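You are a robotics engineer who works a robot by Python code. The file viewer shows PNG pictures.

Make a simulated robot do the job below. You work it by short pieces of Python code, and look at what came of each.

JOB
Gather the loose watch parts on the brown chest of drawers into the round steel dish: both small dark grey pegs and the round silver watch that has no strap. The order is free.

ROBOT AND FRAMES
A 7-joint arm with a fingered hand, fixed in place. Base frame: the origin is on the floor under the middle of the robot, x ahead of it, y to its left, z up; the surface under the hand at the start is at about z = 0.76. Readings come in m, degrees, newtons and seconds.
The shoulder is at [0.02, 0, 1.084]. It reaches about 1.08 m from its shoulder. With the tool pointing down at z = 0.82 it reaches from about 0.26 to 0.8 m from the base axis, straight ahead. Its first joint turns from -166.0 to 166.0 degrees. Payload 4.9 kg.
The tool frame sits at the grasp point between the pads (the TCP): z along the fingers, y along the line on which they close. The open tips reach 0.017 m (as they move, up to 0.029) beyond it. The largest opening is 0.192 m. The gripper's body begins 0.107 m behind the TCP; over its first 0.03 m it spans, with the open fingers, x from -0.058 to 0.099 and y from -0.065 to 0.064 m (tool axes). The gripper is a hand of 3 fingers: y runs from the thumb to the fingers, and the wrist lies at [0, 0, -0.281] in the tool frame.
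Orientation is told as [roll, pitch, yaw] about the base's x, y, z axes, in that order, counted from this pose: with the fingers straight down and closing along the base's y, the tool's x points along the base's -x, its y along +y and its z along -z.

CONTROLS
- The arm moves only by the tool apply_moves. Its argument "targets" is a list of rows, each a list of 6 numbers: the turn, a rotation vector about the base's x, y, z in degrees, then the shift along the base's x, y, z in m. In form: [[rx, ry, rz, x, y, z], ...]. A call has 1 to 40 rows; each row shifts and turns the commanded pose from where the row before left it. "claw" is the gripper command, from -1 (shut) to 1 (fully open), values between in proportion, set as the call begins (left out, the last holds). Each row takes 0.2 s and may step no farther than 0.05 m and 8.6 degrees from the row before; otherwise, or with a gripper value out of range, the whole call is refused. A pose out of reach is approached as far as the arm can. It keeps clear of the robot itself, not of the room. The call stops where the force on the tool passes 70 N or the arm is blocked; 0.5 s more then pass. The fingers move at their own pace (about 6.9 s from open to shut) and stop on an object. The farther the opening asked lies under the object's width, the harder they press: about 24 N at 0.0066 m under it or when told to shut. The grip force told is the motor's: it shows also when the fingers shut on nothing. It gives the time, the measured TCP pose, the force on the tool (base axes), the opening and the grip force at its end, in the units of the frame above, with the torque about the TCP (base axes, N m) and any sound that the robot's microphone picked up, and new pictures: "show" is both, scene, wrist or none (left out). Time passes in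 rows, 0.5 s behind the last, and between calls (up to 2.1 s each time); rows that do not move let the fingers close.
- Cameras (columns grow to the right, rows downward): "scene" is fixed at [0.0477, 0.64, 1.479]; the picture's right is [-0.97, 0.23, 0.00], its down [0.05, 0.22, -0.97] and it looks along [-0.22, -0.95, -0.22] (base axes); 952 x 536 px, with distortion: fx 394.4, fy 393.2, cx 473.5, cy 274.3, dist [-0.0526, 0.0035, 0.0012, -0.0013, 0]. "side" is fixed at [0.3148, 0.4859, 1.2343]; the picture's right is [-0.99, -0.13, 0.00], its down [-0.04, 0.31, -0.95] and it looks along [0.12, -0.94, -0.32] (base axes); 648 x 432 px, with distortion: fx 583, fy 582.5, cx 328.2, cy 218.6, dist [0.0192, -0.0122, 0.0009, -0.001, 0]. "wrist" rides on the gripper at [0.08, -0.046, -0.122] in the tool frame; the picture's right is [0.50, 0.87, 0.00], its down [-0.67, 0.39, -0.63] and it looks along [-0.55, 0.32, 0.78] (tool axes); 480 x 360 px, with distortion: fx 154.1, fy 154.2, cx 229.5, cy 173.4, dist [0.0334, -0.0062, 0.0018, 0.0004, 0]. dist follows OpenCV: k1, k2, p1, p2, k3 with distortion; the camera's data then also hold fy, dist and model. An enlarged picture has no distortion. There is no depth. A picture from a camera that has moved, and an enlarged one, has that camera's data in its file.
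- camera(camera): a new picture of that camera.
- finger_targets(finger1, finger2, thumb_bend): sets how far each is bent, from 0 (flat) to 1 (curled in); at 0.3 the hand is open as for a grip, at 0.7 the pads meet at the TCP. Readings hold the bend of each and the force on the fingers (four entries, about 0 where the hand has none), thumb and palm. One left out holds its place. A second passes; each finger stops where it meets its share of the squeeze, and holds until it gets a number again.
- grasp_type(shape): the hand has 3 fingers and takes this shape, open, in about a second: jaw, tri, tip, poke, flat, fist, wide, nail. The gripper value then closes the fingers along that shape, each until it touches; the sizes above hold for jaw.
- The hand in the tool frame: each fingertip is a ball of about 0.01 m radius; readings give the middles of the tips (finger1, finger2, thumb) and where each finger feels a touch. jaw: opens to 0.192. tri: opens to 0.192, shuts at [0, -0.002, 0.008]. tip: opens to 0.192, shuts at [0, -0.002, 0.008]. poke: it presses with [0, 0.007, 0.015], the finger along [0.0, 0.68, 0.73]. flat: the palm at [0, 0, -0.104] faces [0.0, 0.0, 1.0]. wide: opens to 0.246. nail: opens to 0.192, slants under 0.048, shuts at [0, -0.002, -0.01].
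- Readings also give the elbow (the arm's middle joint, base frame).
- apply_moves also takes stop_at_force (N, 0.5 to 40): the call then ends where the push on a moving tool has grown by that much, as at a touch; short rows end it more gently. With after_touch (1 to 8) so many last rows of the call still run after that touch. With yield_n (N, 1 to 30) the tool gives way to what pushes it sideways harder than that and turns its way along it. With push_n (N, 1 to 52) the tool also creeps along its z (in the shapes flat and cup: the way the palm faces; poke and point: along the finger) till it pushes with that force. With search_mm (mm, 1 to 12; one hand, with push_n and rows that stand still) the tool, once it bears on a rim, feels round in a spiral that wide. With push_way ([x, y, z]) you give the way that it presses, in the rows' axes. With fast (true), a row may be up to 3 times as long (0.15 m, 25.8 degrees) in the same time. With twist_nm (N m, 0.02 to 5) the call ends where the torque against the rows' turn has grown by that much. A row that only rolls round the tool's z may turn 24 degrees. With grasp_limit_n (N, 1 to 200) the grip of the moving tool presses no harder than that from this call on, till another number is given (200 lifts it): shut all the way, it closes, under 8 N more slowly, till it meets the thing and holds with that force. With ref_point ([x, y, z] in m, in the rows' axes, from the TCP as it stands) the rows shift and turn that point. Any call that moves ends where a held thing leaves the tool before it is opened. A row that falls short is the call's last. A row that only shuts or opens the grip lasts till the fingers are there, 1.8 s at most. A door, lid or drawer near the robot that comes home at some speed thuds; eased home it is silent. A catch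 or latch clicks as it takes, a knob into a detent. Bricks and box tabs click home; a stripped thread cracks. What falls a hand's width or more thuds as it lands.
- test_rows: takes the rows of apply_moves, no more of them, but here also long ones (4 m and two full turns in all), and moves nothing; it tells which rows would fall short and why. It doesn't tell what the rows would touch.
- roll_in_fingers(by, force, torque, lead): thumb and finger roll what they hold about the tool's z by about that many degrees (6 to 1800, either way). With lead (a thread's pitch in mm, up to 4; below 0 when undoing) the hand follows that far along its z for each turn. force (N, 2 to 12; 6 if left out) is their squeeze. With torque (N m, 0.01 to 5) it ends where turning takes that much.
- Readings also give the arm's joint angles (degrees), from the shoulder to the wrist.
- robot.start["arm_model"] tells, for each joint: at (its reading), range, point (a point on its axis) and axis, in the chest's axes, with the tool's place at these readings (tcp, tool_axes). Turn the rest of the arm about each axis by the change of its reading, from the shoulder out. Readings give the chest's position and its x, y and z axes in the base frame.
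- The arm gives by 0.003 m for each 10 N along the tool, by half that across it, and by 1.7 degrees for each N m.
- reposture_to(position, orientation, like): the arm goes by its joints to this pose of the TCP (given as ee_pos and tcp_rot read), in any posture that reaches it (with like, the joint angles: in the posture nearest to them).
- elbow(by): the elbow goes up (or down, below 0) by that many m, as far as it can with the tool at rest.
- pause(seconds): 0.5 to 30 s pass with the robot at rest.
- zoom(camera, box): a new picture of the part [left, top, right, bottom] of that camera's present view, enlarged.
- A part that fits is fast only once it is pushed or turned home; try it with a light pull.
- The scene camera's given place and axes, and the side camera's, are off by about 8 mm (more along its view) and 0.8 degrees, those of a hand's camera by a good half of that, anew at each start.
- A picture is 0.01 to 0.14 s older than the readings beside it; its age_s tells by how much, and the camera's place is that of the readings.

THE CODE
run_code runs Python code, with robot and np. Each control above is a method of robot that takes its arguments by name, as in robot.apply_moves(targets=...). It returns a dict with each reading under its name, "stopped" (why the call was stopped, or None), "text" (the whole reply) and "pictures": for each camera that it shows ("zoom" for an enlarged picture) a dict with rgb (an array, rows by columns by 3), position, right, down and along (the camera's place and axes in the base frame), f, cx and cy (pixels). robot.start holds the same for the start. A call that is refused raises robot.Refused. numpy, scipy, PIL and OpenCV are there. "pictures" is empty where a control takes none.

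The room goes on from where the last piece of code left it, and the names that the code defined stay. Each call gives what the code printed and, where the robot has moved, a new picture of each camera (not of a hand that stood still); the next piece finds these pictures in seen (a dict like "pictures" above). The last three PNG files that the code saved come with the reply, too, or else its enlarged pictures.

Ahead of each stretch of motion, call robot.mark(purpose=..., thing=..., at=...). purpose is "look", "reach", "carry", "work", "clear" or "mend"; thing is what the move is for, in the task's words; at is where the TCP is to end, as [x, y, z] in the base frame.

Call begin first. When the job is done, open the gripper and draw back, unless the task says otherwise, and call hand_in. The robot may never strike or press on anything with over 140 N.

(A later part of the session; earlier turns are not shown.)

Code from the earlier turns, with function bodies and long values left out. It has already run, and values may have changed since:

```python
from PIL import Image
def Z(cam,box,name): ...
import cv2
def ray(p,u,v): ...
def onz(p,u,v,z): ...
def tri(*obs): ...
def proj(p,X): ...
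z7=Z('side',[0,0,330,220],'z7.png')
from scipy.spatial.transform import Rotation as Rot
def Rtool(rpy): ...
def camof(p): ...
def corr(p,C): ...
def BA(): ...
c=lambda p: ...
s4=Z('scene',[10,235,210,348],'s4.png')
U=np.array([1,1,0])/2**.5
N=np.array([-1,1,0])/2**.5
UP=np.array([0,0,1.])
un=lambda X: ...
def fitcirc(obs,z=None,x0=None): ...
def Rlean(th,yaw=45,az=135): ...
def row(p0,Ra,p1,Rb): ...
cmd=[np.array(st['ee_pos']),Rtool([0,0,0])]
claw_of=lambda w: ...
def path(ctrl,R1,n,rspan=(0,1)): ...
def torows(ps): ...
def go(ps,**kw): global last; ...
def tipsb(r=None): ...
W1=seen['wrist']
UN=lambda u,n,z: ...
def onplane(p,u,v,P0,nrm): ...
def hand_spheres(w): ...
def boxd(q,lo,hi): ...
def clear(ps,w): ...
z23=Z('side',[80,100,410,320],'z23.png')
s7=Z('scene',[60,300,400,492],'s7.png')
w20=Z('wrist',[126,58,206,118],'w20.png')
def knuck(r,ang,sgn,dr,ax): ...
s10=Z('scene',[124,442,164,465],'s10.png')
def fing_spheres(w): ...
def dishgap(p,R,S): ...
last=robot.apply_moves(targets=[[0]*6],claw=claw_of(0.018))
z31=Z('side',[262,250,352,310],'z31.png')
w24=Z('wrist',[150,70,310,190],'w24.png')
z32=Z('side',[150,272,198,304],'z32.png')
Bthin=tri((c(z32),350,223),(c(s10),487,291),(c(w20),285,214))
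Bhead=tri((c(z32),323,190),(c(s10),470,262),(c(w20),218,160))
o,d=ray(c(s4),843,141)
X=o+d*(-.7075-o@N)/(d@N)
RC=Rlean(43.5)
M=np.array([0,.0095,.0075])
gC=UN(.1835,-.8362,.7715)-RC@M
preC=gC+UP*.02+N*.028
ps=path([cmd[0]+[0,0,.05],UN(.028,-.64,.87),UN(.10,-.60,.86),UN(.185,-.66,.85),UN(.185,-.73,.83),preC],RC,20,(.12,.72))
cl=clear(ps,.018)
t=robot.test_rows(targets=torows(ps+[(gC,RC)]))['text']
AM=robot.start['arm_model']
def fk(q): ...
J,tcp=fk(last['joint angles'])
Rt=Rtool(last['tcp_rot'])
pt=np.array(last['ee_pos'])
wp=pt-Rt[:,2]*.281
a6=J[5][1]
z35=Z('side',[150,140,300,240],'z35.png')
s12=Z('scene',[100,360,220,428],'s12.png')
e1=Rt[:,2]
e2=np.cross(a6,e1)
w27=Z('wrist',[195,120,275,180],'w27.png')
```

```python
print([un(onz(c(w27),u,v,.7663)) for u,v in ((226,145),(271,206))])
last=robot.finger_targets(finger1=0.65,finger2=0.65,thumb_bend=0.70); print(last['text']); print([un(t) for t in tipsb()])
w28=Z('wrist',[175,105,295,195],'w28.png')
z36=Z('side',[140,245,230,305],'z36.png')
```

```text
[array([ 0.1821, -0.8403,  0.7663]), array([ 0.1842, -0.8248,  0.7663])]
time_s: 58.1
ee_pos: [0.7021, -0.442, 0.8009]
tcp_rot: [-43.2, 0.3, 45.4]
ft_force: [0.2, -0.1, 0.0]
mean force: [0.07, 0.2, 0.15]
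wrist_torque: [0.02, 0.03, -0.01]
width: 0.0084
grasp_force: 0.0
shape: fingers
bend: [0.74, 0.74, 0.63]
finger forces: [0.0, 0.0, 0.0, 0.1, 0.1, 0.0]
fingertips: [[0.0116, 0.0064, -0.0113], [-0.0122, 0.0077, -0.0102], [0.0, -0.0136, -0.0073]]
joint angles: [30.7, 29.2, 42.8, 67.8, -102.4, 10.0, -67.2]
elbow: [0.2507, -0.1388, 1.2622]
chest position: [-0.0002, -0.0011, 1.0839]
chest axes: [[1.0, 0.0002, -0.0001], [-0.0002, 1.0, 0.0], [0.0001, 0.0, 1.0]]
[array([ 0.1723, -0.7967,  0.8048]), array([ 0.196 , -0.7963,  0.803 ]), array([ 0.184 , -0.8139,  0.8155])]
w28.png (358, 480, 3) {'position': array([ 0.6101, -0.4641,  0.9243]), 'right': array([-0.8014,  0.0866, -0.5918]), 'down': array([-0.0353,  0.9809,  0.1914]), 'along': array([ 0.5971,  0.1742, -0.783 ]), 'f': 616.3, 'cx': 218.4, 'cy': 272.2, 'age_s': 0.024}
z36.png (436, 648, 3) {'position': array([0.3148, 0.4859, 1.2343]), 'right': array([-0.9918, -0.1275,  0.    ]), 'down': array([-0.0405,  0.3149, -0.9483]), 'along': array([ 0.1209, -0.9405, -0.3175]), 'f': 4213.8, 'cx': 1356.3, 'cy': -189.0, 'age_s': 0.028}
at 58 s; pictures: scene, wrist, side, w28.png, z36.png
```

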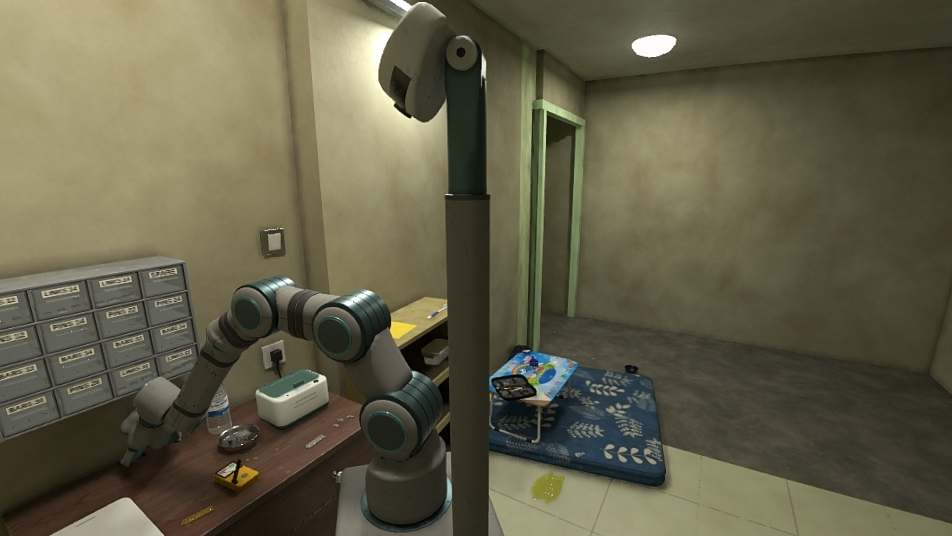

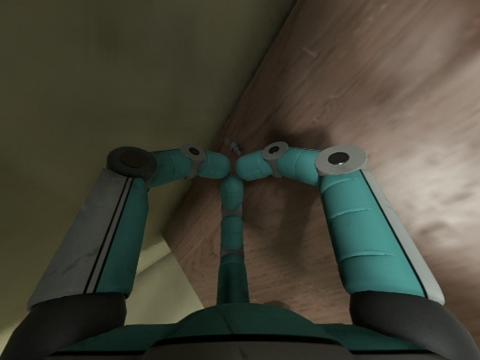

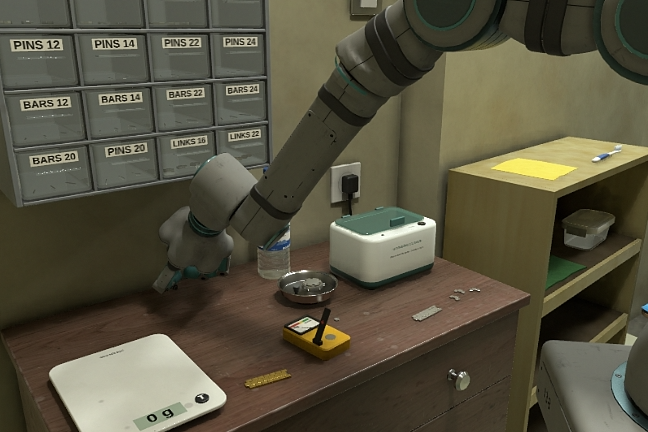

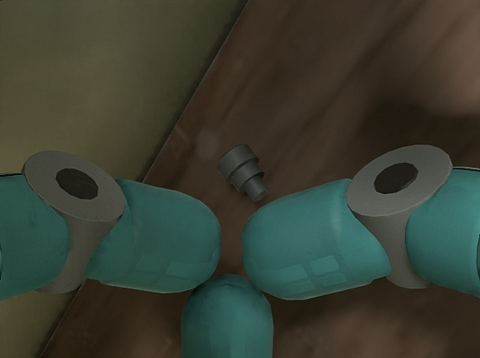

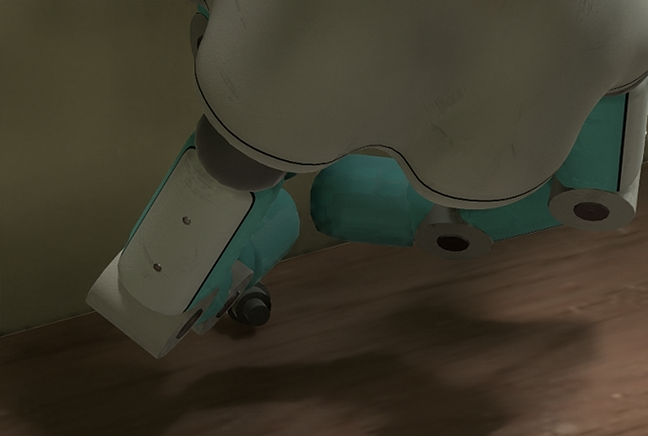

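```python
RC=Rlean(47)
back=UN(.1835,-.762,.838)
robot.mark(purpose='mend',thing='small dark grey peg (lying by the wall)',at=[float(x) for x in back])
r=go(path([back],RC,5))
assert not r['stopped'] and r['ee_pos'][2]>.833
last=robot.grasp_type(shape='jaw'); print(last['text'])
last=robot.finger_targets(finger1=0.65,finger2=0.65,thumb_bend=0.69); print(last['text']); print([un(t) for t in tipsb()])
w28=Z('wrist',[175,105,295,195],'w28.png')
z36=Z('side',[140,235,260,315],'z36.png')
```

```text
time_s: 59.6
ee_pos: [0.6688, -0.408, 0.8385]
tcp_rot: [-47.2, 0.2, 45.1]
ft_force: [0.5, 0.5, 0.7]
wrist_torque: [-0.01, -0.02, 0.04]
width: 0.0034
grasp_force: 0.0
shape: fingers
bend: [0.74, 0.74, 0.67]
finger forces: [0.0, 0.1, 0.0, 0.0, 0.0, 0.0]
fingertips: [[0.0098, 0.0058, -0.0083], [-0.0086, 0.007, -0.0078], [-0.0004, -0.0083, -0.0016]]
joint angles: [30.5, 9.5, 62.6, 66.8, -115.2, 11.7, -54.6]
elbow: [0.2037, -0.1075, 1.278]
joints allow a turn about the tool's z of: [270.0, -140.0]
chest position: [-0.0002, -0.0011, 1.0839]
chest axes: [[1.0, 0.0002, -0.0001], [-0.0002, 1.0, 0.0], [0.0001, 0.0, 1.0]]
cmd [ 0.6686 -0.4091  0.838 ]
time_s: 60.5
ee_pos: [0.6688, -0.4081, 0.8384]
tcp_rot: [-47.0, 0.1, 45.1]
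ft_force: [-0.3, 0.8, -0.6]
wrist_torque: [0.0, -0.02, -0.01]
width: 0.1811
grasp_force: 0.0
shape: jaw
bend: [0.31, 0.31, 0.32]
finger forces: [0.0, 0.1, 0.1, 0.0, 0.0, 0.0]
fingertips: [[0.0894, 0.0512, 0.0089], [-0.0893, 0.0512, 0.0086], [-0.0004, -0.1008, 0.0104]]
joint angles: [30.5, 9.5, 62.5, 66.9, -115.1, 11.7, -54.7]
elbow: [0.2069, -0.11, 1.2818]
chest position: [-0.0002, -0.0011, 1.0839]
chest axes: [[1.0, 0.0002, -0.0001], [-0.0002, 1.0, 0.0], [0.0001, 0.0, 1.0]]
time_s: 61.8
ee_pos: [0.6688, -0.4081, 0.8384]
tcp_rot: [-47.0, 0.1, 45.1]
ft_force: [0.1, 0.8, -0.4]
mean force: [-0.27, -0.11, -0.1]
wrist_torque: [0.03, -0.03, -0.01]
width: 0.1416
grasp_force: 0.0
shape: fingers
bend: [0.35, 0.36, 0.32]
finger forces: [0.0, 0.0, 0.1, 0.0, 0.0, 0.0]
fingertips: [[0.0795, 0.0471, 0.0127], [-0.0791, 0.0452, 0.0136], [-0.0003, -0.0892, 0.013]]
joint angles: [30.5, 9.5, 62.5, 66.9, -115.0, 11.7, -54.7]
elbow: [0.2069, -0.11, 1.2818]
chest position: [-0.0002, -0.0011, 1.0839]
chest axes: [[1.0, 0.0002, -0.0001], [-0.0002, 1.0, 0.0], [0.0001, 0.0, 1.0]]
[array([ 0.1047, -0.7388,  0.7954]), array([ 0.2633, -0.7405,  0.7959]), array([ 0.1849, -0.8318,  0.8948])]
w28.png (358, 480, 3) {'position': array([ 0.5724, -0.4234,  0.9557]), 'right': array([-0.7726,  0.0605, -0.632 ]), 'down': array([-0.0405,  0.9888,  0.1441]), 'along': array([ 0.6337,  0.1369, -0.7614]), 'f': 616.3, 'cx': 218.4, 'cy': 272.2, 'age_s': 0.028}
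z36.png (436, 648, 3) {'position': array([0.3148, 0.4859, 1.2343]), 'right': array([-0.9918, -0.1275,  0.    ]), 'down': array([-0.0405,  0.3149, -0.9483]), 'along': array([ 0.1209, -0.9405, -0.3175]), 'f': 3159.0, 'cx': 1016.7, 'cy': -87.0, 'age_s': 0.032}
at 62 s; pictures: scene, wrist, side, w28.png, z36.png
```

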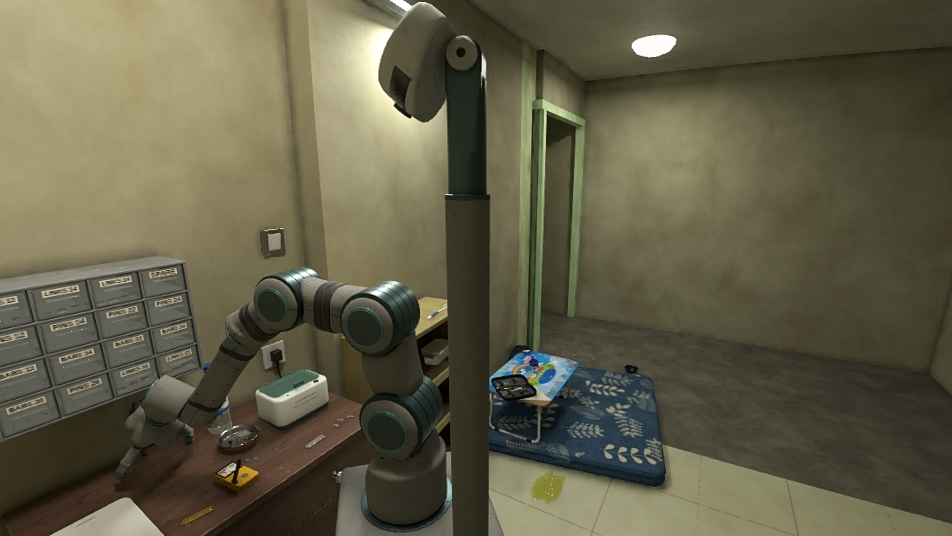

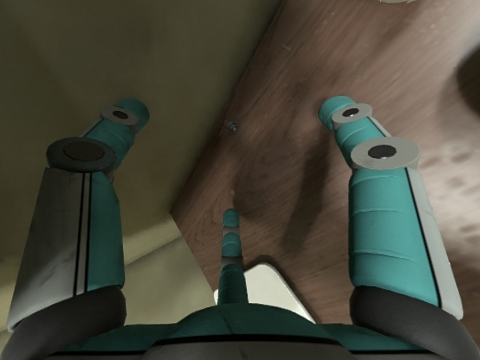

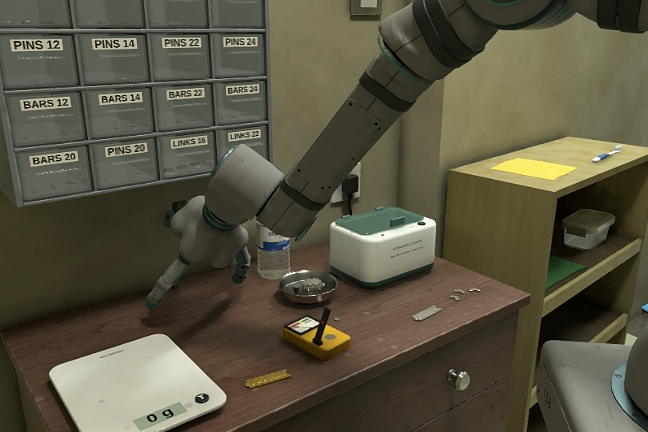

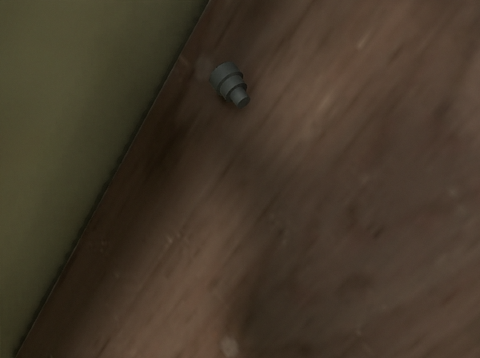

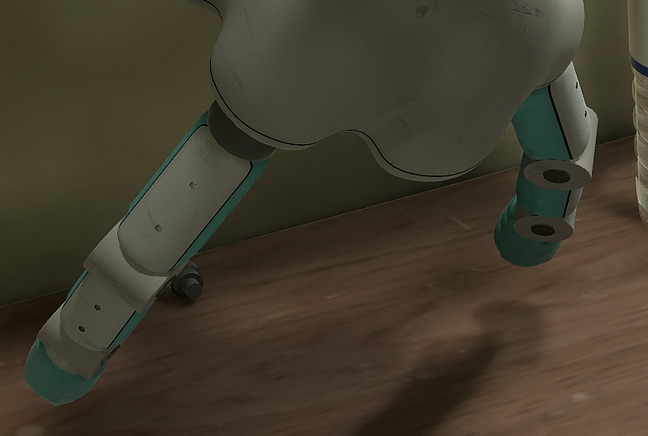

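```python
gC=UN(.1832,-.8368,.7715)-RC@M; preC=gC+UP*.021+N*.018; print(un(gC),un(preC))
robot.mark(purpose='reach',thing='small dark grey peg (lying by the wall)',at=[float(x) for x in gC])
p0=cmd[0].copy(); n=28
ps=[]
for i in range(1,n+1):
    s=(i/n)**1.4; s=s*s*(3-2*s); ps.append((p0+(preC-p0)*s,RC))
r=go(ps,stop_at_force=3); print([un(t) for t in tipsb()])
w29=Z('wrist',[185,115,275,183],'w29.png')
z37=Z('side',[135,250,225,310],'z37.png')
s13=Z('scene',[105,425,185,470],'s13.png')
```

```text
[ 0.1832 -0.8378  0.7836] [ 0.1832 -0.8198  0.8046]
time_s: 67.9
ee_pos: [0.71, -0.4502, 0.8049]
tcp_rot: [-47.0, 0.1, 45.1]
ft_force: [-0.6, 0.1, 0.3]
wrist_torque: [0.01, 0.0, -0.01]
width: 0.0164
grasp_force: 0.0
shape: fingers
bend: [0.64, 0.62, 0.69]
finger forces: [0.0, 0.1, 0.0, 0.0, 0.0, 0.0]
fingertips: [[0.0202, 0.0115, 0.0088], [-0.0225, 0.0133, 0.0111], [-0.0003, -0.0114, 0.007]]
joint angles: [31.5, 25.9, 54.0, 57.8, -111.6, 10.6, -58.9]
elbow: [0.2444, -0.1363, 1.2383]
joints allow a turn about the tool's z of: [290.0, -140.0]
chest position: [-0.0002, -0.0011, 1.0839]
chest axes: [[1.0, 0.0002, -0.0001], [-0.0002, 1.0, 0.0], [0.0001, 0.0, 1.0]]
cmd [ 0.7092 -0.4501  0.8046]
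[array([ 0.1635, -0.819 ,  0.7905]), array([ 0.2062, -0.8194,  0.7876]), array([ 0.184 , -0.8333,  0.8085])]
w29.png (358, 480, 3) {'position': array([ 0.6128, -0.466 ,  0.9229]), 'right': array([-0.7717,  0.0613, -0.6331]), 'down': array([-0.0415,  0.9884,  0.1463]), 'along': array([ 0.6347,  0.1392, -0.7602]), 'f': 815.1, 'cx': 237.3, 'cy': 307.7, 'age_s': 0.051}
z37.png (436, 648, 3) {'position': array([0.3148, 0.4859, 1.2343]), 'right': array([-0.9918, -0.1275,  0.    ]), 'down': array([-0.0405,  0.3149, -0.9483]), 'along': array([ 0.1209, -0.9405, -0.3175]), 'f': 4217.7, 'cx': 1393.3, 'cy': -225.4, 'age_s': 0.022}
s13.png (537, 952, 3) {'position': array([0.0477, 0.64  , 1.479 ]), 'right': array([-0.9742,  0.2255,  0.    ]), 'down': array([ 0.0503,  0.2172, -0.9748]), 'along': array([-0.2199, -0.9497, -0.223 ]), 'f': 4089.3, 'cx': 4042.2, 'cy': -1616.3, 'age_s': 0.05}
at 68 s; pictures: scene, wrist, side, w29.png, z37.png, s13.png
```

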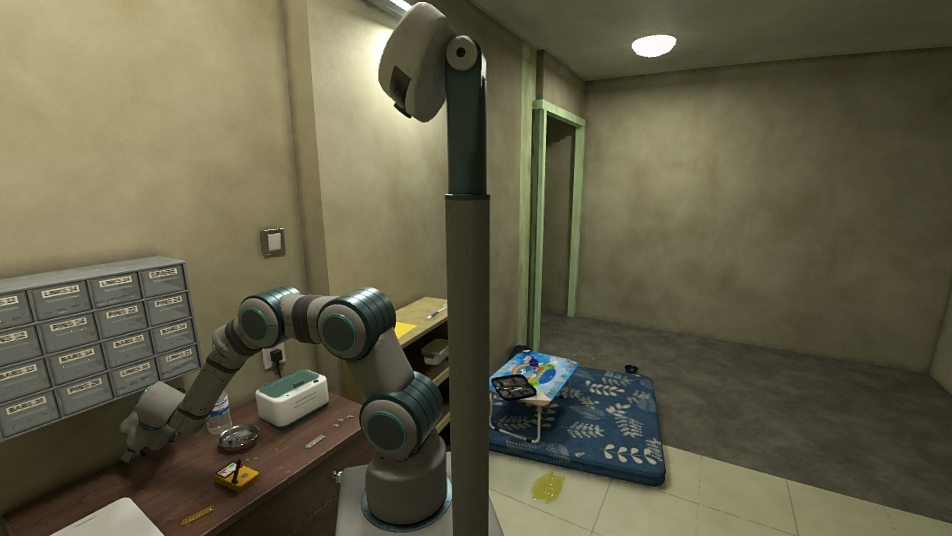

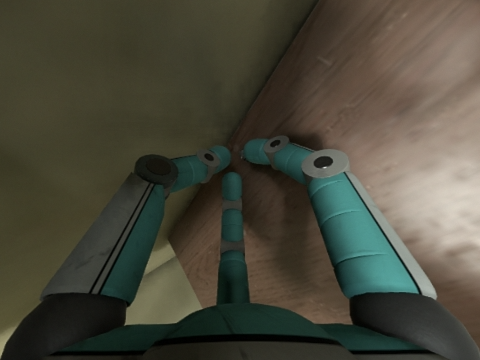

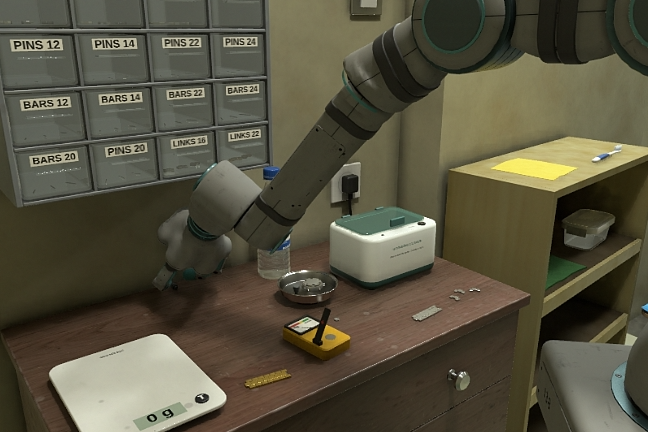

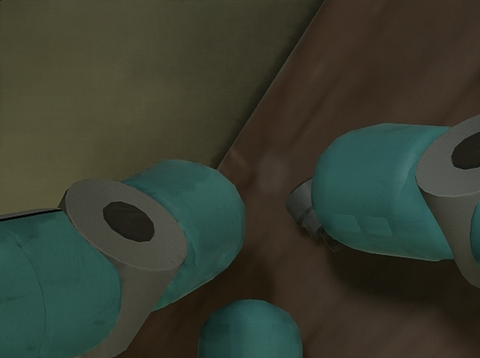

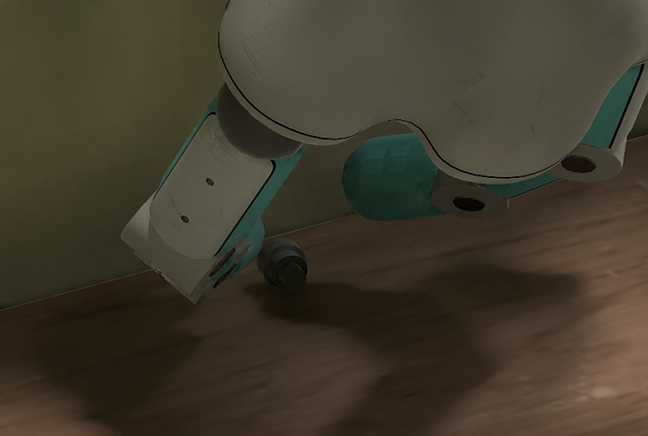

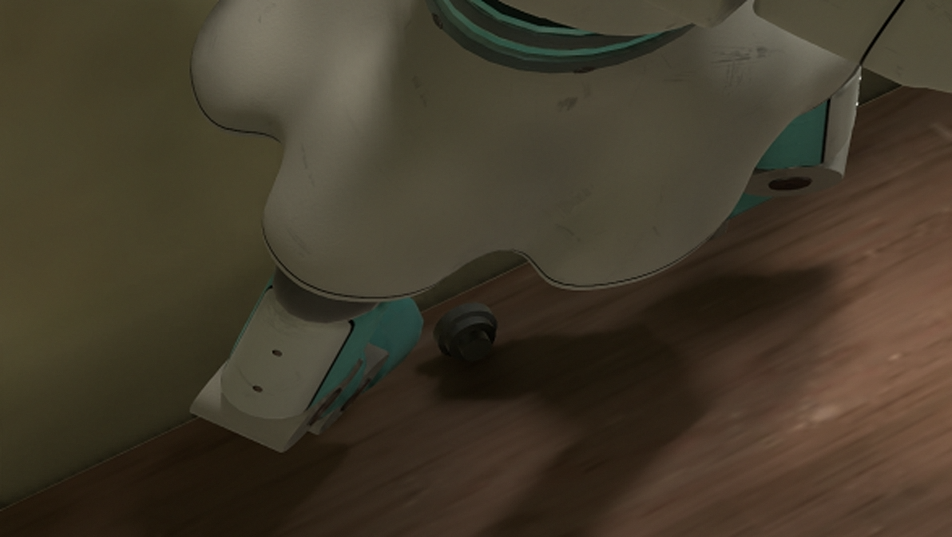

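```python
g2=gC+UP*.001-U*.0004
ps=path([g2+UP*.012+N*.002,g2],RC,8)
r=go(ps,stop_at_force=2); print([un(t) for t in tipsb()])
w30=Z('wrist',[195,125,285,193],'w30.png')
z38=Z('side',[140,262,215,312],'z38.png')
s14=Z('scene',[110,432,180,472],'s14.png')
```

```text
time_s: 70.1
ee_pos: [0.7232, -0.4642, 0.7865]
tcp_rot: [-47.0, 0.1, 45.1]
ft_force: [0.5, -0.1, 0.6]
wrist_torque: [-0.06, 0.01, -0.02]
width: 0.0149
grasp_force: 0.2
shape: fingers
bend: [0.65, 0.63, 0.69]
finger forces: [0.0, 0.1, 0.1, 0.0, 0.1, 0.0]
fingertips: [[0.0188, 0.0108, 0.008], [-0.0225, 0.0122, 0.0094], [-0.0003, -0.0114, 0.007]]
joint angles: [31.9, 31.8, 51.5, 54.1, -111.0, 10.2, -59.9]
elbow: [0.2562, -0.148, 1.22]
joints allow a turn about the tool's z of: [290.0, -140.0]
chest position: [-0.0002, -0.0011, 1.0839]
chest axes: [[1.0, 0.0002, -0.0001], [-0.0002, 1.0, 0.0], [0.0001, 0.0, 1.0]]
stopped in row 8: the force on the tool changed by as much as was asked; the commanded pose now lies on the row's line, as far along as the tool got
cmd [ 0.7232 -0.4642  0.7865]
[array([ 0.1643, -0.8381,  0.7732]), array([ 0.2056, -0.8381,  0.7711]), array([ 0.1835, -0.8525,  0.7901])]
w30.png (358, 480, 3) {'position': array([ 0.6246, -0.479 ,  0.9049]), 'right': array([-0.7722,  0.0615, -0.6324]), 'down': array([-0.0413,  0.9883,  0.1466]), 'along': array([ 0.6341,  0.1394, -0.7607]), 'f': 813.2, 'cx': 185.0, 'cy': 254.9, 'age_s': 0.041}
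z38.png (436, 648, 3) {'position': array([0.3148, 0.4859, 1.2343]), 'right': array([-0.9918, -0.1275,  0.    ]), 'down': array([-0.0405,  0.3149, -0.9483]), 'along': array([ 0.1209, -0.9405, -0.3175]), 'f': 5055.8, 'cx': 1627.3, 'cy': -374.1, 'age_s': 0.045}
s14.png (537, 952, 3) {'position': array([0.0477, 0.64  , 1.479 ]), 'right': array([-0.9742,  0.2255,  0.    ]), 'down': array([ 0.0503,  0.2172, -0.9748]), 'along': array([-0.2199, -0.9497, -0.223 ]), 'f': 4624.9, 'cx': 4509.9, 'cy': -1918.2, 'age_s': 0.04}
at 70 s; pictures: scene, wrist, side, w30.png, z38.png, s14.png
```

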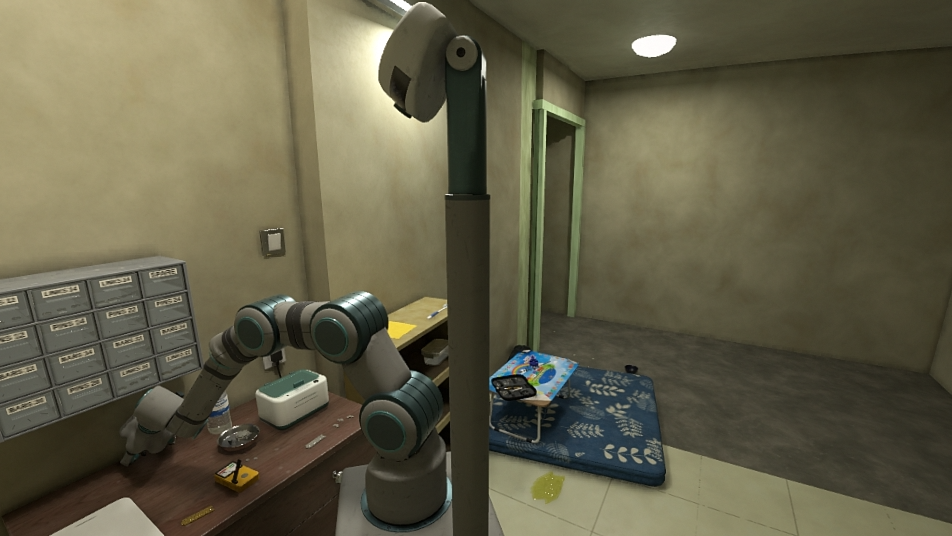

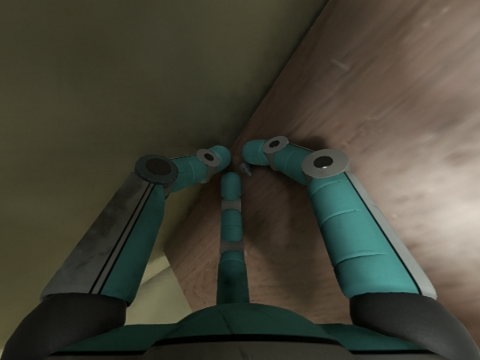

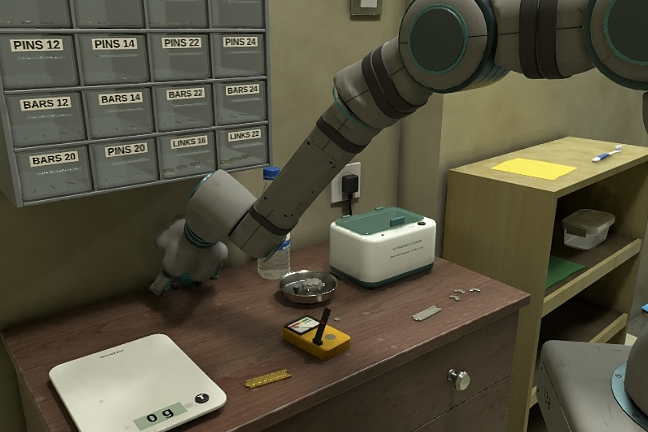

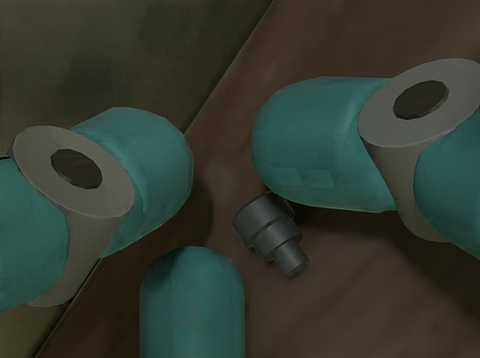

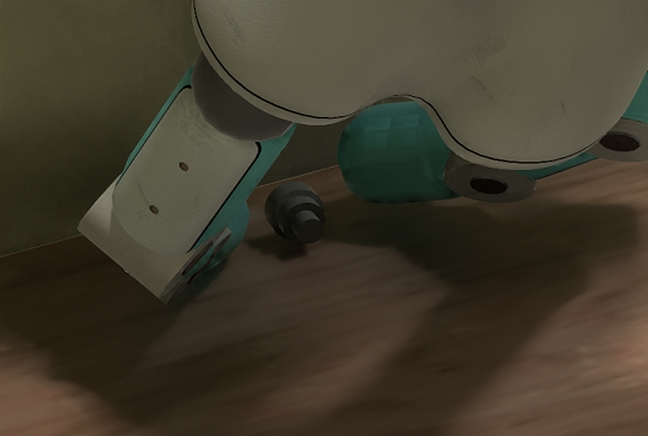

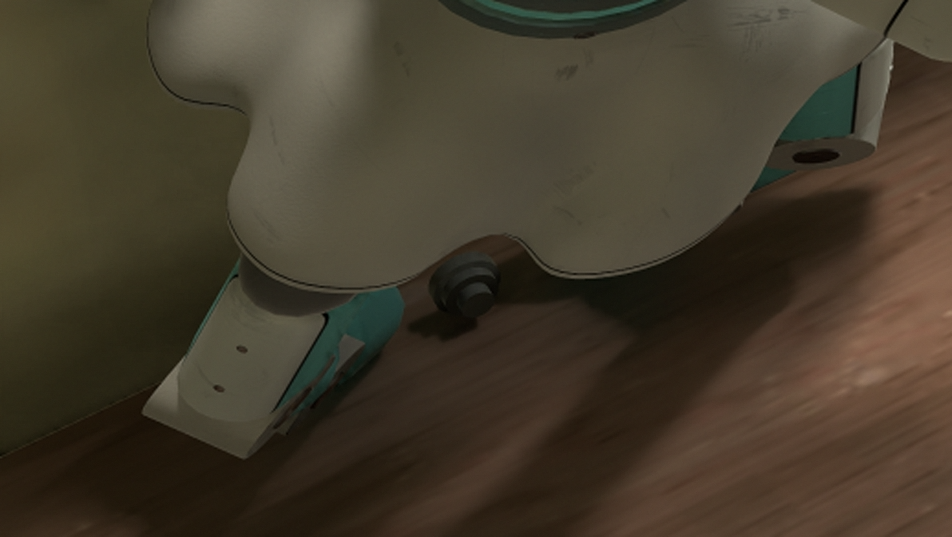

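```python
d=N*.0005
rows=[[0]*6,[0]*6,[0,0,0,d[0],d[1],-.0008],[0,0,0,d[0],d[1],-.0008],[0,0,0,0,0,-.0008],[0,0,0,0,0,-.0006]]
last=robot.apply_moves(targets=rows,claw=claw_of(0.0185)); print(last['text']); print([un(t) for t in tipsb()])
w30=Z('wrist',[195,125,285,193],'w30.png')
z38=Z('side',[140,262,215,312],'z38.png')
s14=Z('scene',[110,432,180,472],'s14.png')
```

```text
time_s: 71.7
ee_pos: [0.7191, -0.4635, 0.7833]
tcp_rot: [-47.0, 0.1, 45.1]
ft_force: [0.2, 0.0, 0.3]
wrist_torque: [-0.02, -0.01, 0.03]
width: 0.0186
grasp_force: 0.1
shape: jaw
bend: [0.66, 0.66, 0.66]
finger forces: [0.2, 0.0, 0.0, 0.1, 0.0, 0.0]
fingertips: [[0.0174, 0.0093, 0.0078], [-0.0155, 0.0092, 0.0081], [-0.0006, -0.0196, 0.0068]]
joint angles: [32.0, 31.5, 52.5, 53.5, -111.7, 10.2, -59.2]
elbow: [0.2562, -0.1485, 1.2174]
joints allow a turn about the tool's z of: [290.0, -140.0]
chest position: [-0.0002, -0.0011, 1.0839]
chest axes: [[1.0, 0.0002, -0.0001], [-0.0002, 1.0, 0.0], [0.0001, 0.0, 1.0]]
[array([ 0.1633, -0.8356,  0.7712]), array([ 0.1962, -0.8358,  0.771 ]), array([ 0.1814, -0.8546,  0.793 ])]
w30.png (358, 480, 3) {'position': array([ 0.6216, -0.4786,  0.9018]), 'right': array([-0.773 ,  0.0599, -0.6316]), 'down': array([-0.0415,  0.9886,  0.1445]), 'along': array([ 0.6331,  0.138 , -0.7616]), 'f': 813.2, 'cx': 185.0, 'cy': 254.9, 'age_s': 0.038}
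z38.png (436, 648, 3) {'position': array([0.3148, 0.4859, 1.2343]), 'right': array([-0.9918, -0.1275,  0.    ]), 'down': array([-0.0405,  0.3149, -0.9483]), 'along': array([ 0.1209, -0.9405, -0.3175]), 'f': 5055.8, 'cx': 1627.3, 'cy': -374.1, 'age_s': 0.042}
s14.png (537, 952, 3) {'position': array([0.0477, 0.64  , 1.479 ]), 'right': array([-0.9742,  0.2255,  0.    ]), 'down': array([ 0.0503,  0.2172, -0.9748]), 'along': array([-0.2199, -0.9497, -0.223 ]), 'f': 4624.9, 'cx': 4509.9, 'cy': -1918.2, 'age_s': 0.037}
at 72 s; pictures: scene, wrist, side, w30.png, z38.png, s14.png
```

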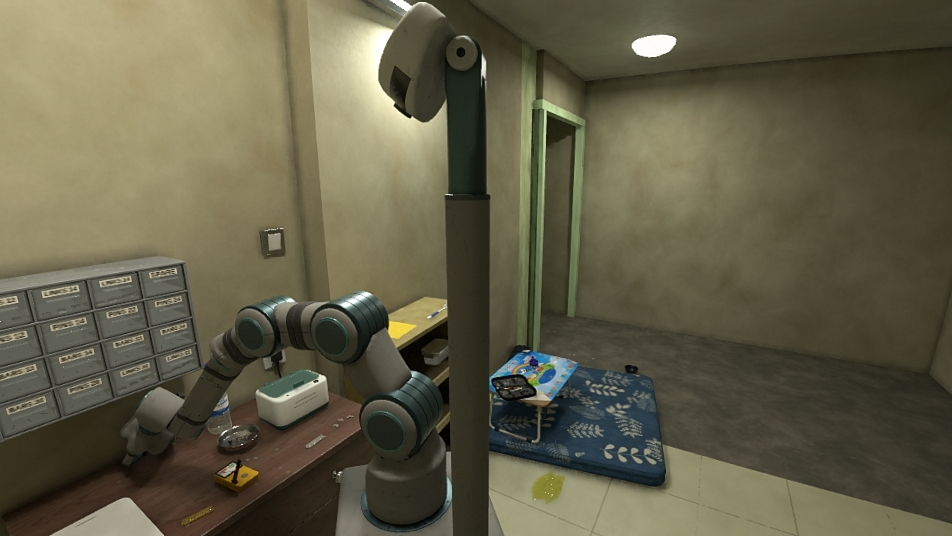

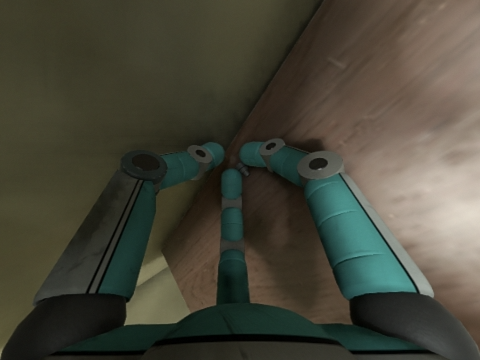

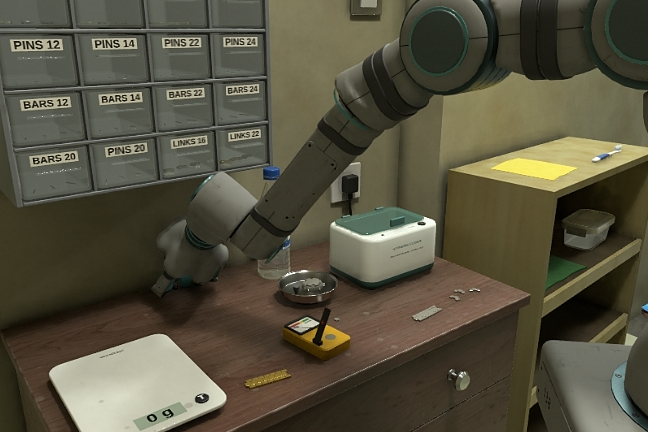

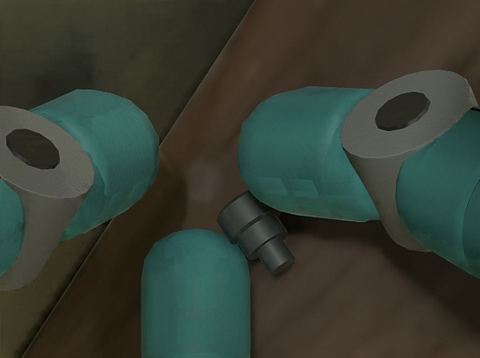

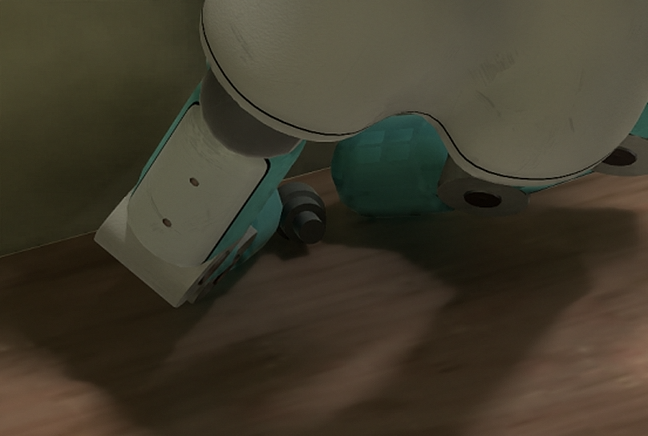

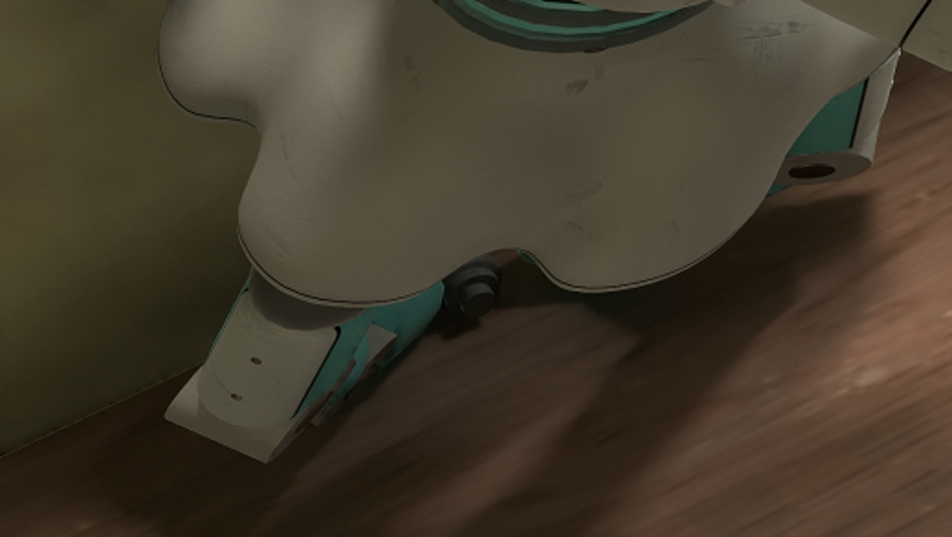

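```python
d=-N*.0025+U*.001
last=robot.apply_moves(targets=[[0,0,0,d[0],d[1],0]]); print([un(t) for t in tipsb()],last['ft_force'],last['finger forces'])
last=robot.apply_moves(targets=[[0,0,0,0,0,-.0004]]*3+[[0]*6]*2,claw=-1,grasp_limit_n=3); print(last['text']); print([un(t) for t in tipsb()])
w30=Z('wrist',[195,125,285,193],'w30.png')
z38=Z('side',[140,262,215,312],'z38.png')
s14=Z('scene',[110,432,180,472],'s14.png')
```

```text
[array([ 0.166 , -0.8392,  0.7713]), array([ 0.1989, -0.8394,  0.7711]), array([ 0.1841, -0.8581,  0.7931])] [-0.1, -0.1, -0.1] [0.0, 0.0, 0.0, 0.0, 0.0, 0.0]
time_s: 74.1
ee_pos: [0.7236, -0.4642, 0.7836]
tcp_rot: [-47.1, 0.1, 45.1]
ft_force: [-0.5, -0.5, 2.6]
mean force: [-0.09, 0.0, 1.98]
wrist_torque: [0.01, 0.0, -0.01]
width: 0.0005
grasp_force: 2.9
shape: jaw
bend: [0.7, 0.7, 0.7]
finger forces: [0.1, 0.1, 0.0, 0.0, 0.1, 0.1]
fingertips: [[0.0095, 0.0042, 0.008], [-0.0098, 0.0034, 0.0075], [0.0004, -0.0101, 0.0073]]
joint angles: [31.9, 32.3, 51.7, 53.5, -111.1, 10.3, -59.7]
elbow: [0.2597, -0.1466, 1.218]
joints allow a turn about the tool's z of: [290.0, -140.0]
chest position: [-0.0003, -0.0011, 1.0839]
chest axes: [[1.0, 0.0002, 0.0], [-0.0002, 1.0, 0.0], [0.0, 0.0, 1.0]]
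[array([ 0.1739, -0.8429,  0.7751]), array([ 0.1932, -0.8431,  0.776 ]), array([ 0.183 , -0.8521,  0.786 ])]
w30.png (358, 480, 3) {'position': array([ 0.6253, -0.4787,  0.9007]), 'right': array([-0.7721,  0.0613, -0.6326]), 'down': array([-0.0399,  0.9886,  0.1447]), 'along': array([ 0.6343,  0.1369, -0.7609]), 'f': 813.2, 'cx': 185.0, 'cy': 254.9, 'age_s': 0.048}
z38.png (436, 648, 3) {'position': array([0.3148, 0.4859, 1.2343]), 'right': array([-0.9918, -0.1275,  0.    ]), 'down': array([-0.0405,  0.3149, -0.9483]), 'along': array([ 0.1209, -0.9405, -0.3175]), 'f': 5055.8, 'cx': 1627.3, 'cy': -374.1, 'age_s': 0.051}
s14.png (537, 952, 3) {'position': array([0.0477, 0.64  , 1.479 ]), 'right': array([-0.9742,  0.2255,  0.    ]), 'down': array([ 0.0503,  0.2172, -0.9748]), 'along': array([-0.2199, -0.9497, -0.223 ]), 'f': 4624.9, 'cx': 4509.9, 'cy': -1918.2, 'age_s': 0.047}
at 74 s; pictures: scene, wrist, side, w30.png, z38.png, s14.png
```

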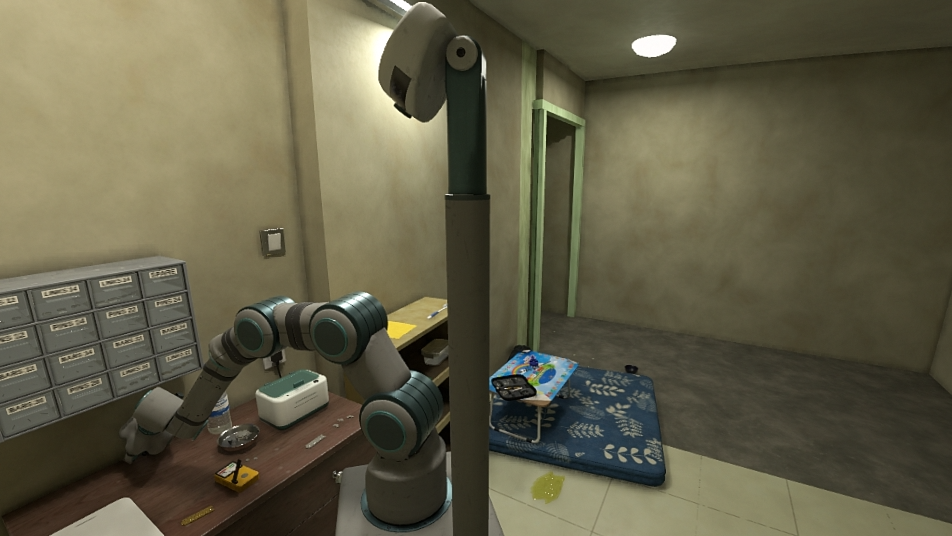

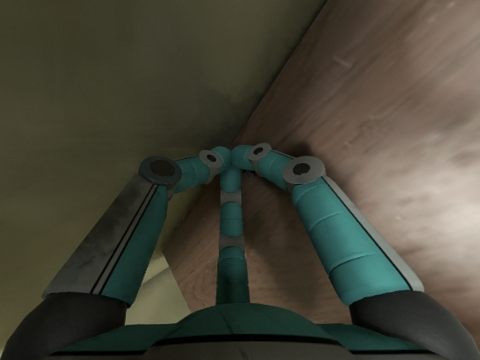

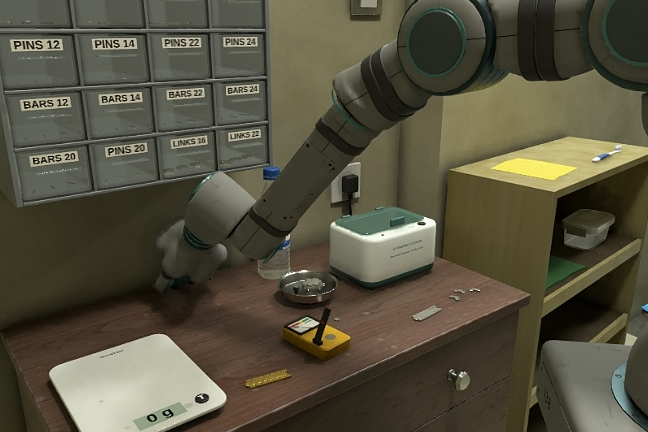

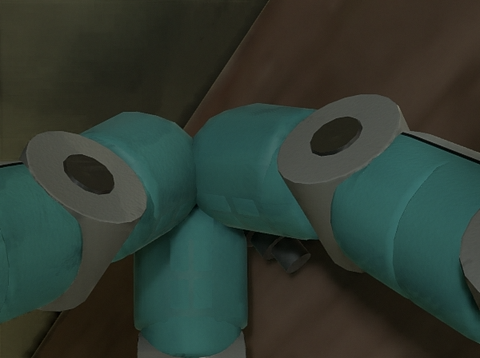

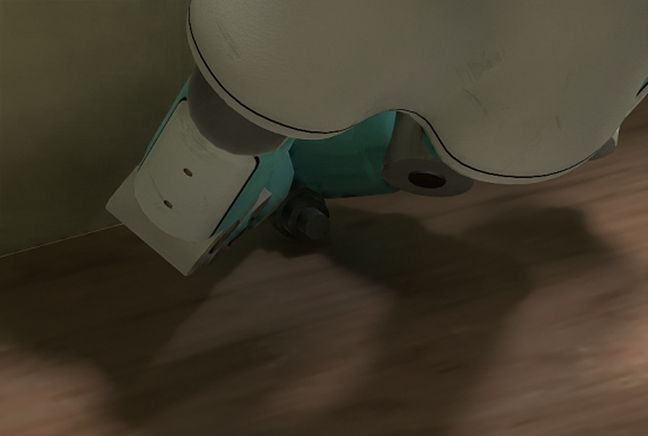

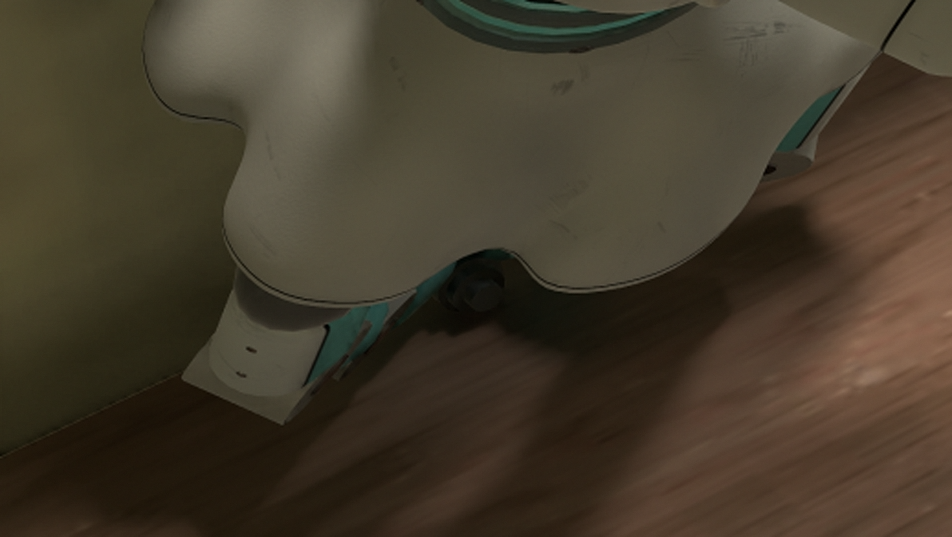

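```python
steps=[UP*.002,UP*.0005-N*.003,-N*.002-UP*.002,-UP*.002,-UP*.0015]
last=robot.apply_moves(targets=[[0,0,0]+[float(x) for x in s] for s in steps],stop_at_force=4); print(last['text']); print([un(t) for t in tipsb()])
w30=Z('wrist',[195,125,285,193],'w30.png')
z38=Z('side',[140,262,215,312],'z38.png')
def bright(p,name,g=.6): Image.fromarray((255*(p['rgb']/255.)**g).astype(np.uint8)).save(name)
bright(z38,'z38.png'); bright(w30,'w30.png')
```

```text
time_s: 75.6
ee_pos: [0.7271, -0.4676, 0.7821]
tcp_rot: [-47.1, 0.1, 45.1]
ft_force: [1.6, -1.2, 3.9]
wrist_torque: [0.0, 0.03, -0.02]
width: 0.0003
grasp_force: 2.7
shape: jaw
bend: [0.7, 0.7, 0.7]
finger forces: [0.0, 0.0, 0.0, 0.0, 0.1, 0.0]
fingertips: [[0.0089, 0.0027, 0.0076], [-0.0083, 0.0032, 0.0075], [0.0001, -0.0119, 0.0079]]
joint angles: [31.9, 34.1, 50.2, 52.9, -110.5, 10.2, -60.4]
elbow: [0.2624, -0.1493, 1.2134]
joints allow a turn about the tool's z of: [290.0, -130.0]
chest position: [-0.0003, -0.0011, 1.0839]
chest axes: [[1.0, 0.0002, 0.0], [-0.0002, 1.0, 0.0], [0.0, 0.0, 1.0]]
[array([ 0.1746, -0.8485,  0.775 ]), array([ 0.1918, -0.8481,  0.7746]), array([ 0.1834, -0.8587,  0.7854])]
w30.png (358, 480, 3) {'position': array([ 0.6298, -0.4835,  0.8994]), 'right': array([-0.7716,  0.0601, -0.6333]), 'down': array([-0.0401,  0.989 ,  0.1428]), 'along': array([ 0.6348,  0.1356, -0.7606]), 'f': 813.2, 'cx': 185.0, 'cy': 254.9, 'age_s': 0.045}
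z38.png (436, 648, 3) {'position': array([0.3148, 0.4859, 1.2343]), 'right': array([-0.9918, -0.1275,  0.    ]), 'down': array([-0.0405,  0.3149, -0.9483]), 'along': array([ 0.1209, -0.9405, -0.3175]), 'f': 5055.8, 'cx': 1627.3, 'cy': -374.1, 'age_s': 0.049}
at 76 s; pictures: scene, wrist, side, z38.png, w30.png
```

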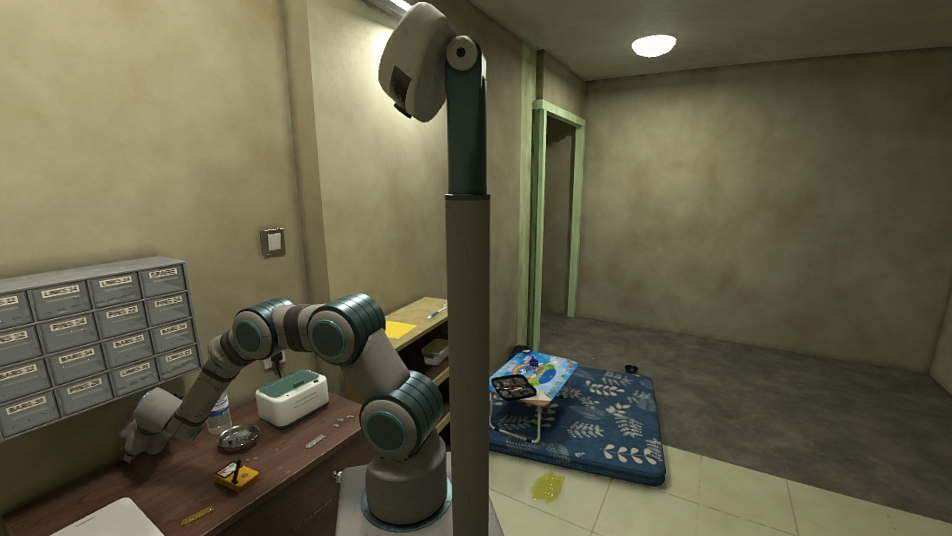

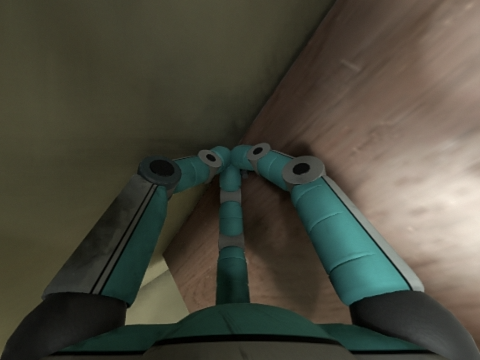

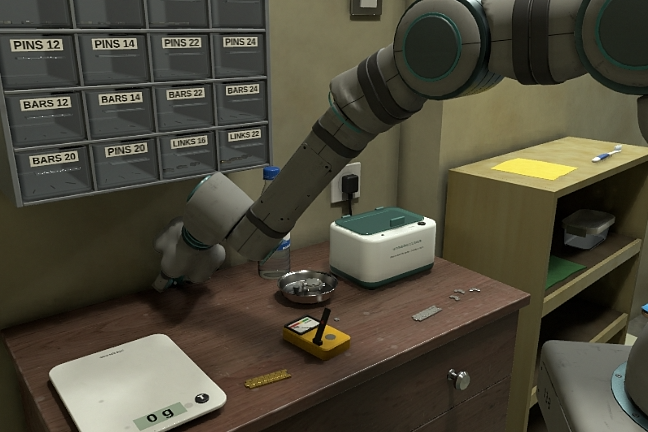

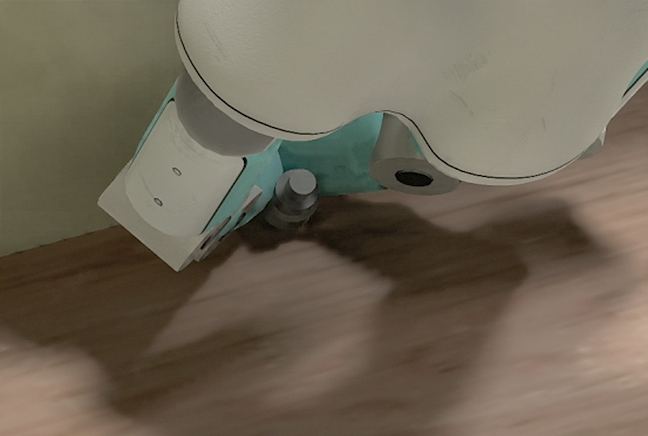

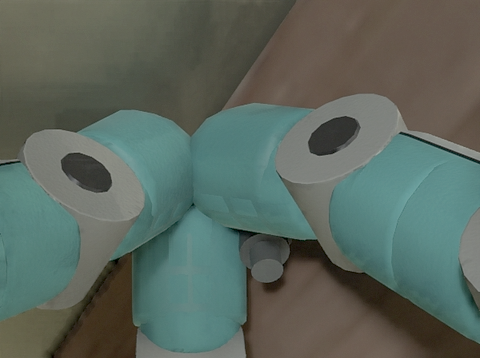

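```python
robot.mark(purpose='work',thing='small dark grey peg (draw it out from under the cabinet)',at=[float(x) for x in UN(.183,-.71,.782)])
steps=[UP*.001+N*.001,UP*.0003+N*.003,N*.004,N*.005,N*.005,N*.005,N*.005,N*.004,N*.003]
last=robot.apply_moves(targets=[[0,0,0]+[float(x) for x in s] for s in steps]); print(last['text']); print([un(t) for t in tipsb()])
w31=Z('wrist',[195,125,285,193],'w31.png')
z39=Z('side',[140,262,230,322],'z39.png')
bright(z39,'z39.png'); bright(w31,'w31.png')
```

```text
time_s: 78.0
ee_pos: [0.7027, -0.4423, 0.7822]
tcp_rot: [-47.0, 0.1, 45.1]
ft_force: [0.7, 0.3, -1.0]
wrist_torque: [-0.02, 0.02, 0.01]
width: 0.0006
grasp_force: 3.0
shape: jaw
bend: [0.7, 0.7, 0.7]
finger forces: [0.0, 0.0, 0.0, 0.0, 0.0, 0.0]
fingertips: [[0.0095, 0.004, 0.0087], [-0.0085, 0.0037, 0.0074], [-0.0002, -0.0095, 0.0066]]
joint angles: [31.7, 24.5, 61.2, 52.9, -116.2, 10.8, -54.4]
elbow: [0.2388, -0.1372, 1.2251]
joints allow a turn about the tool's z of: [280.0, -140.0]
chest position: [-0.0002, -0.0011, 1.0839]
chest axes: [[1.0, 0.0002, -0.0001], [-0.0002, 1.0, 0.0], [0.0001, 0.0, 1.0]]
[array([ 0.1746, -0.8133,  0.7734]), array([ 0.1926, -0.8125,  0.7744]), array([ 0.1844, -0.8209,  0.7846])]
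w31.png (358, 480, 3) {'position': array([ 0.6054, -0.4564,  0.8997]), 'right': array([-0.7723,  0.0606, -0.6323]), 'down': array([-0.0412,  0.9886,  0.1449]), 'along': array([ 0.6339,  0.1379, -0.761 ]), 'f': 813.2, 'cx': 185.0, 'cy': 254.9, 'age_s': 0.051}
z39.png (436, 648, 3) {'position': array([0.3148, 0.4859, 1.2343]), 'right': array([-0.9918, -0.1275,  0.    ]), 'down': array([-0.0405,  0.3149, -0.9483]), 'along': array([ 0.1209, -0.9405, -0.3175]), 'f': 4213.8, 'cx': 1356.3, 'cy': -311.5, 'age_s': 0.021}
at 78 s; pictures: scene, wrist, side, z39.png, w31.png
```

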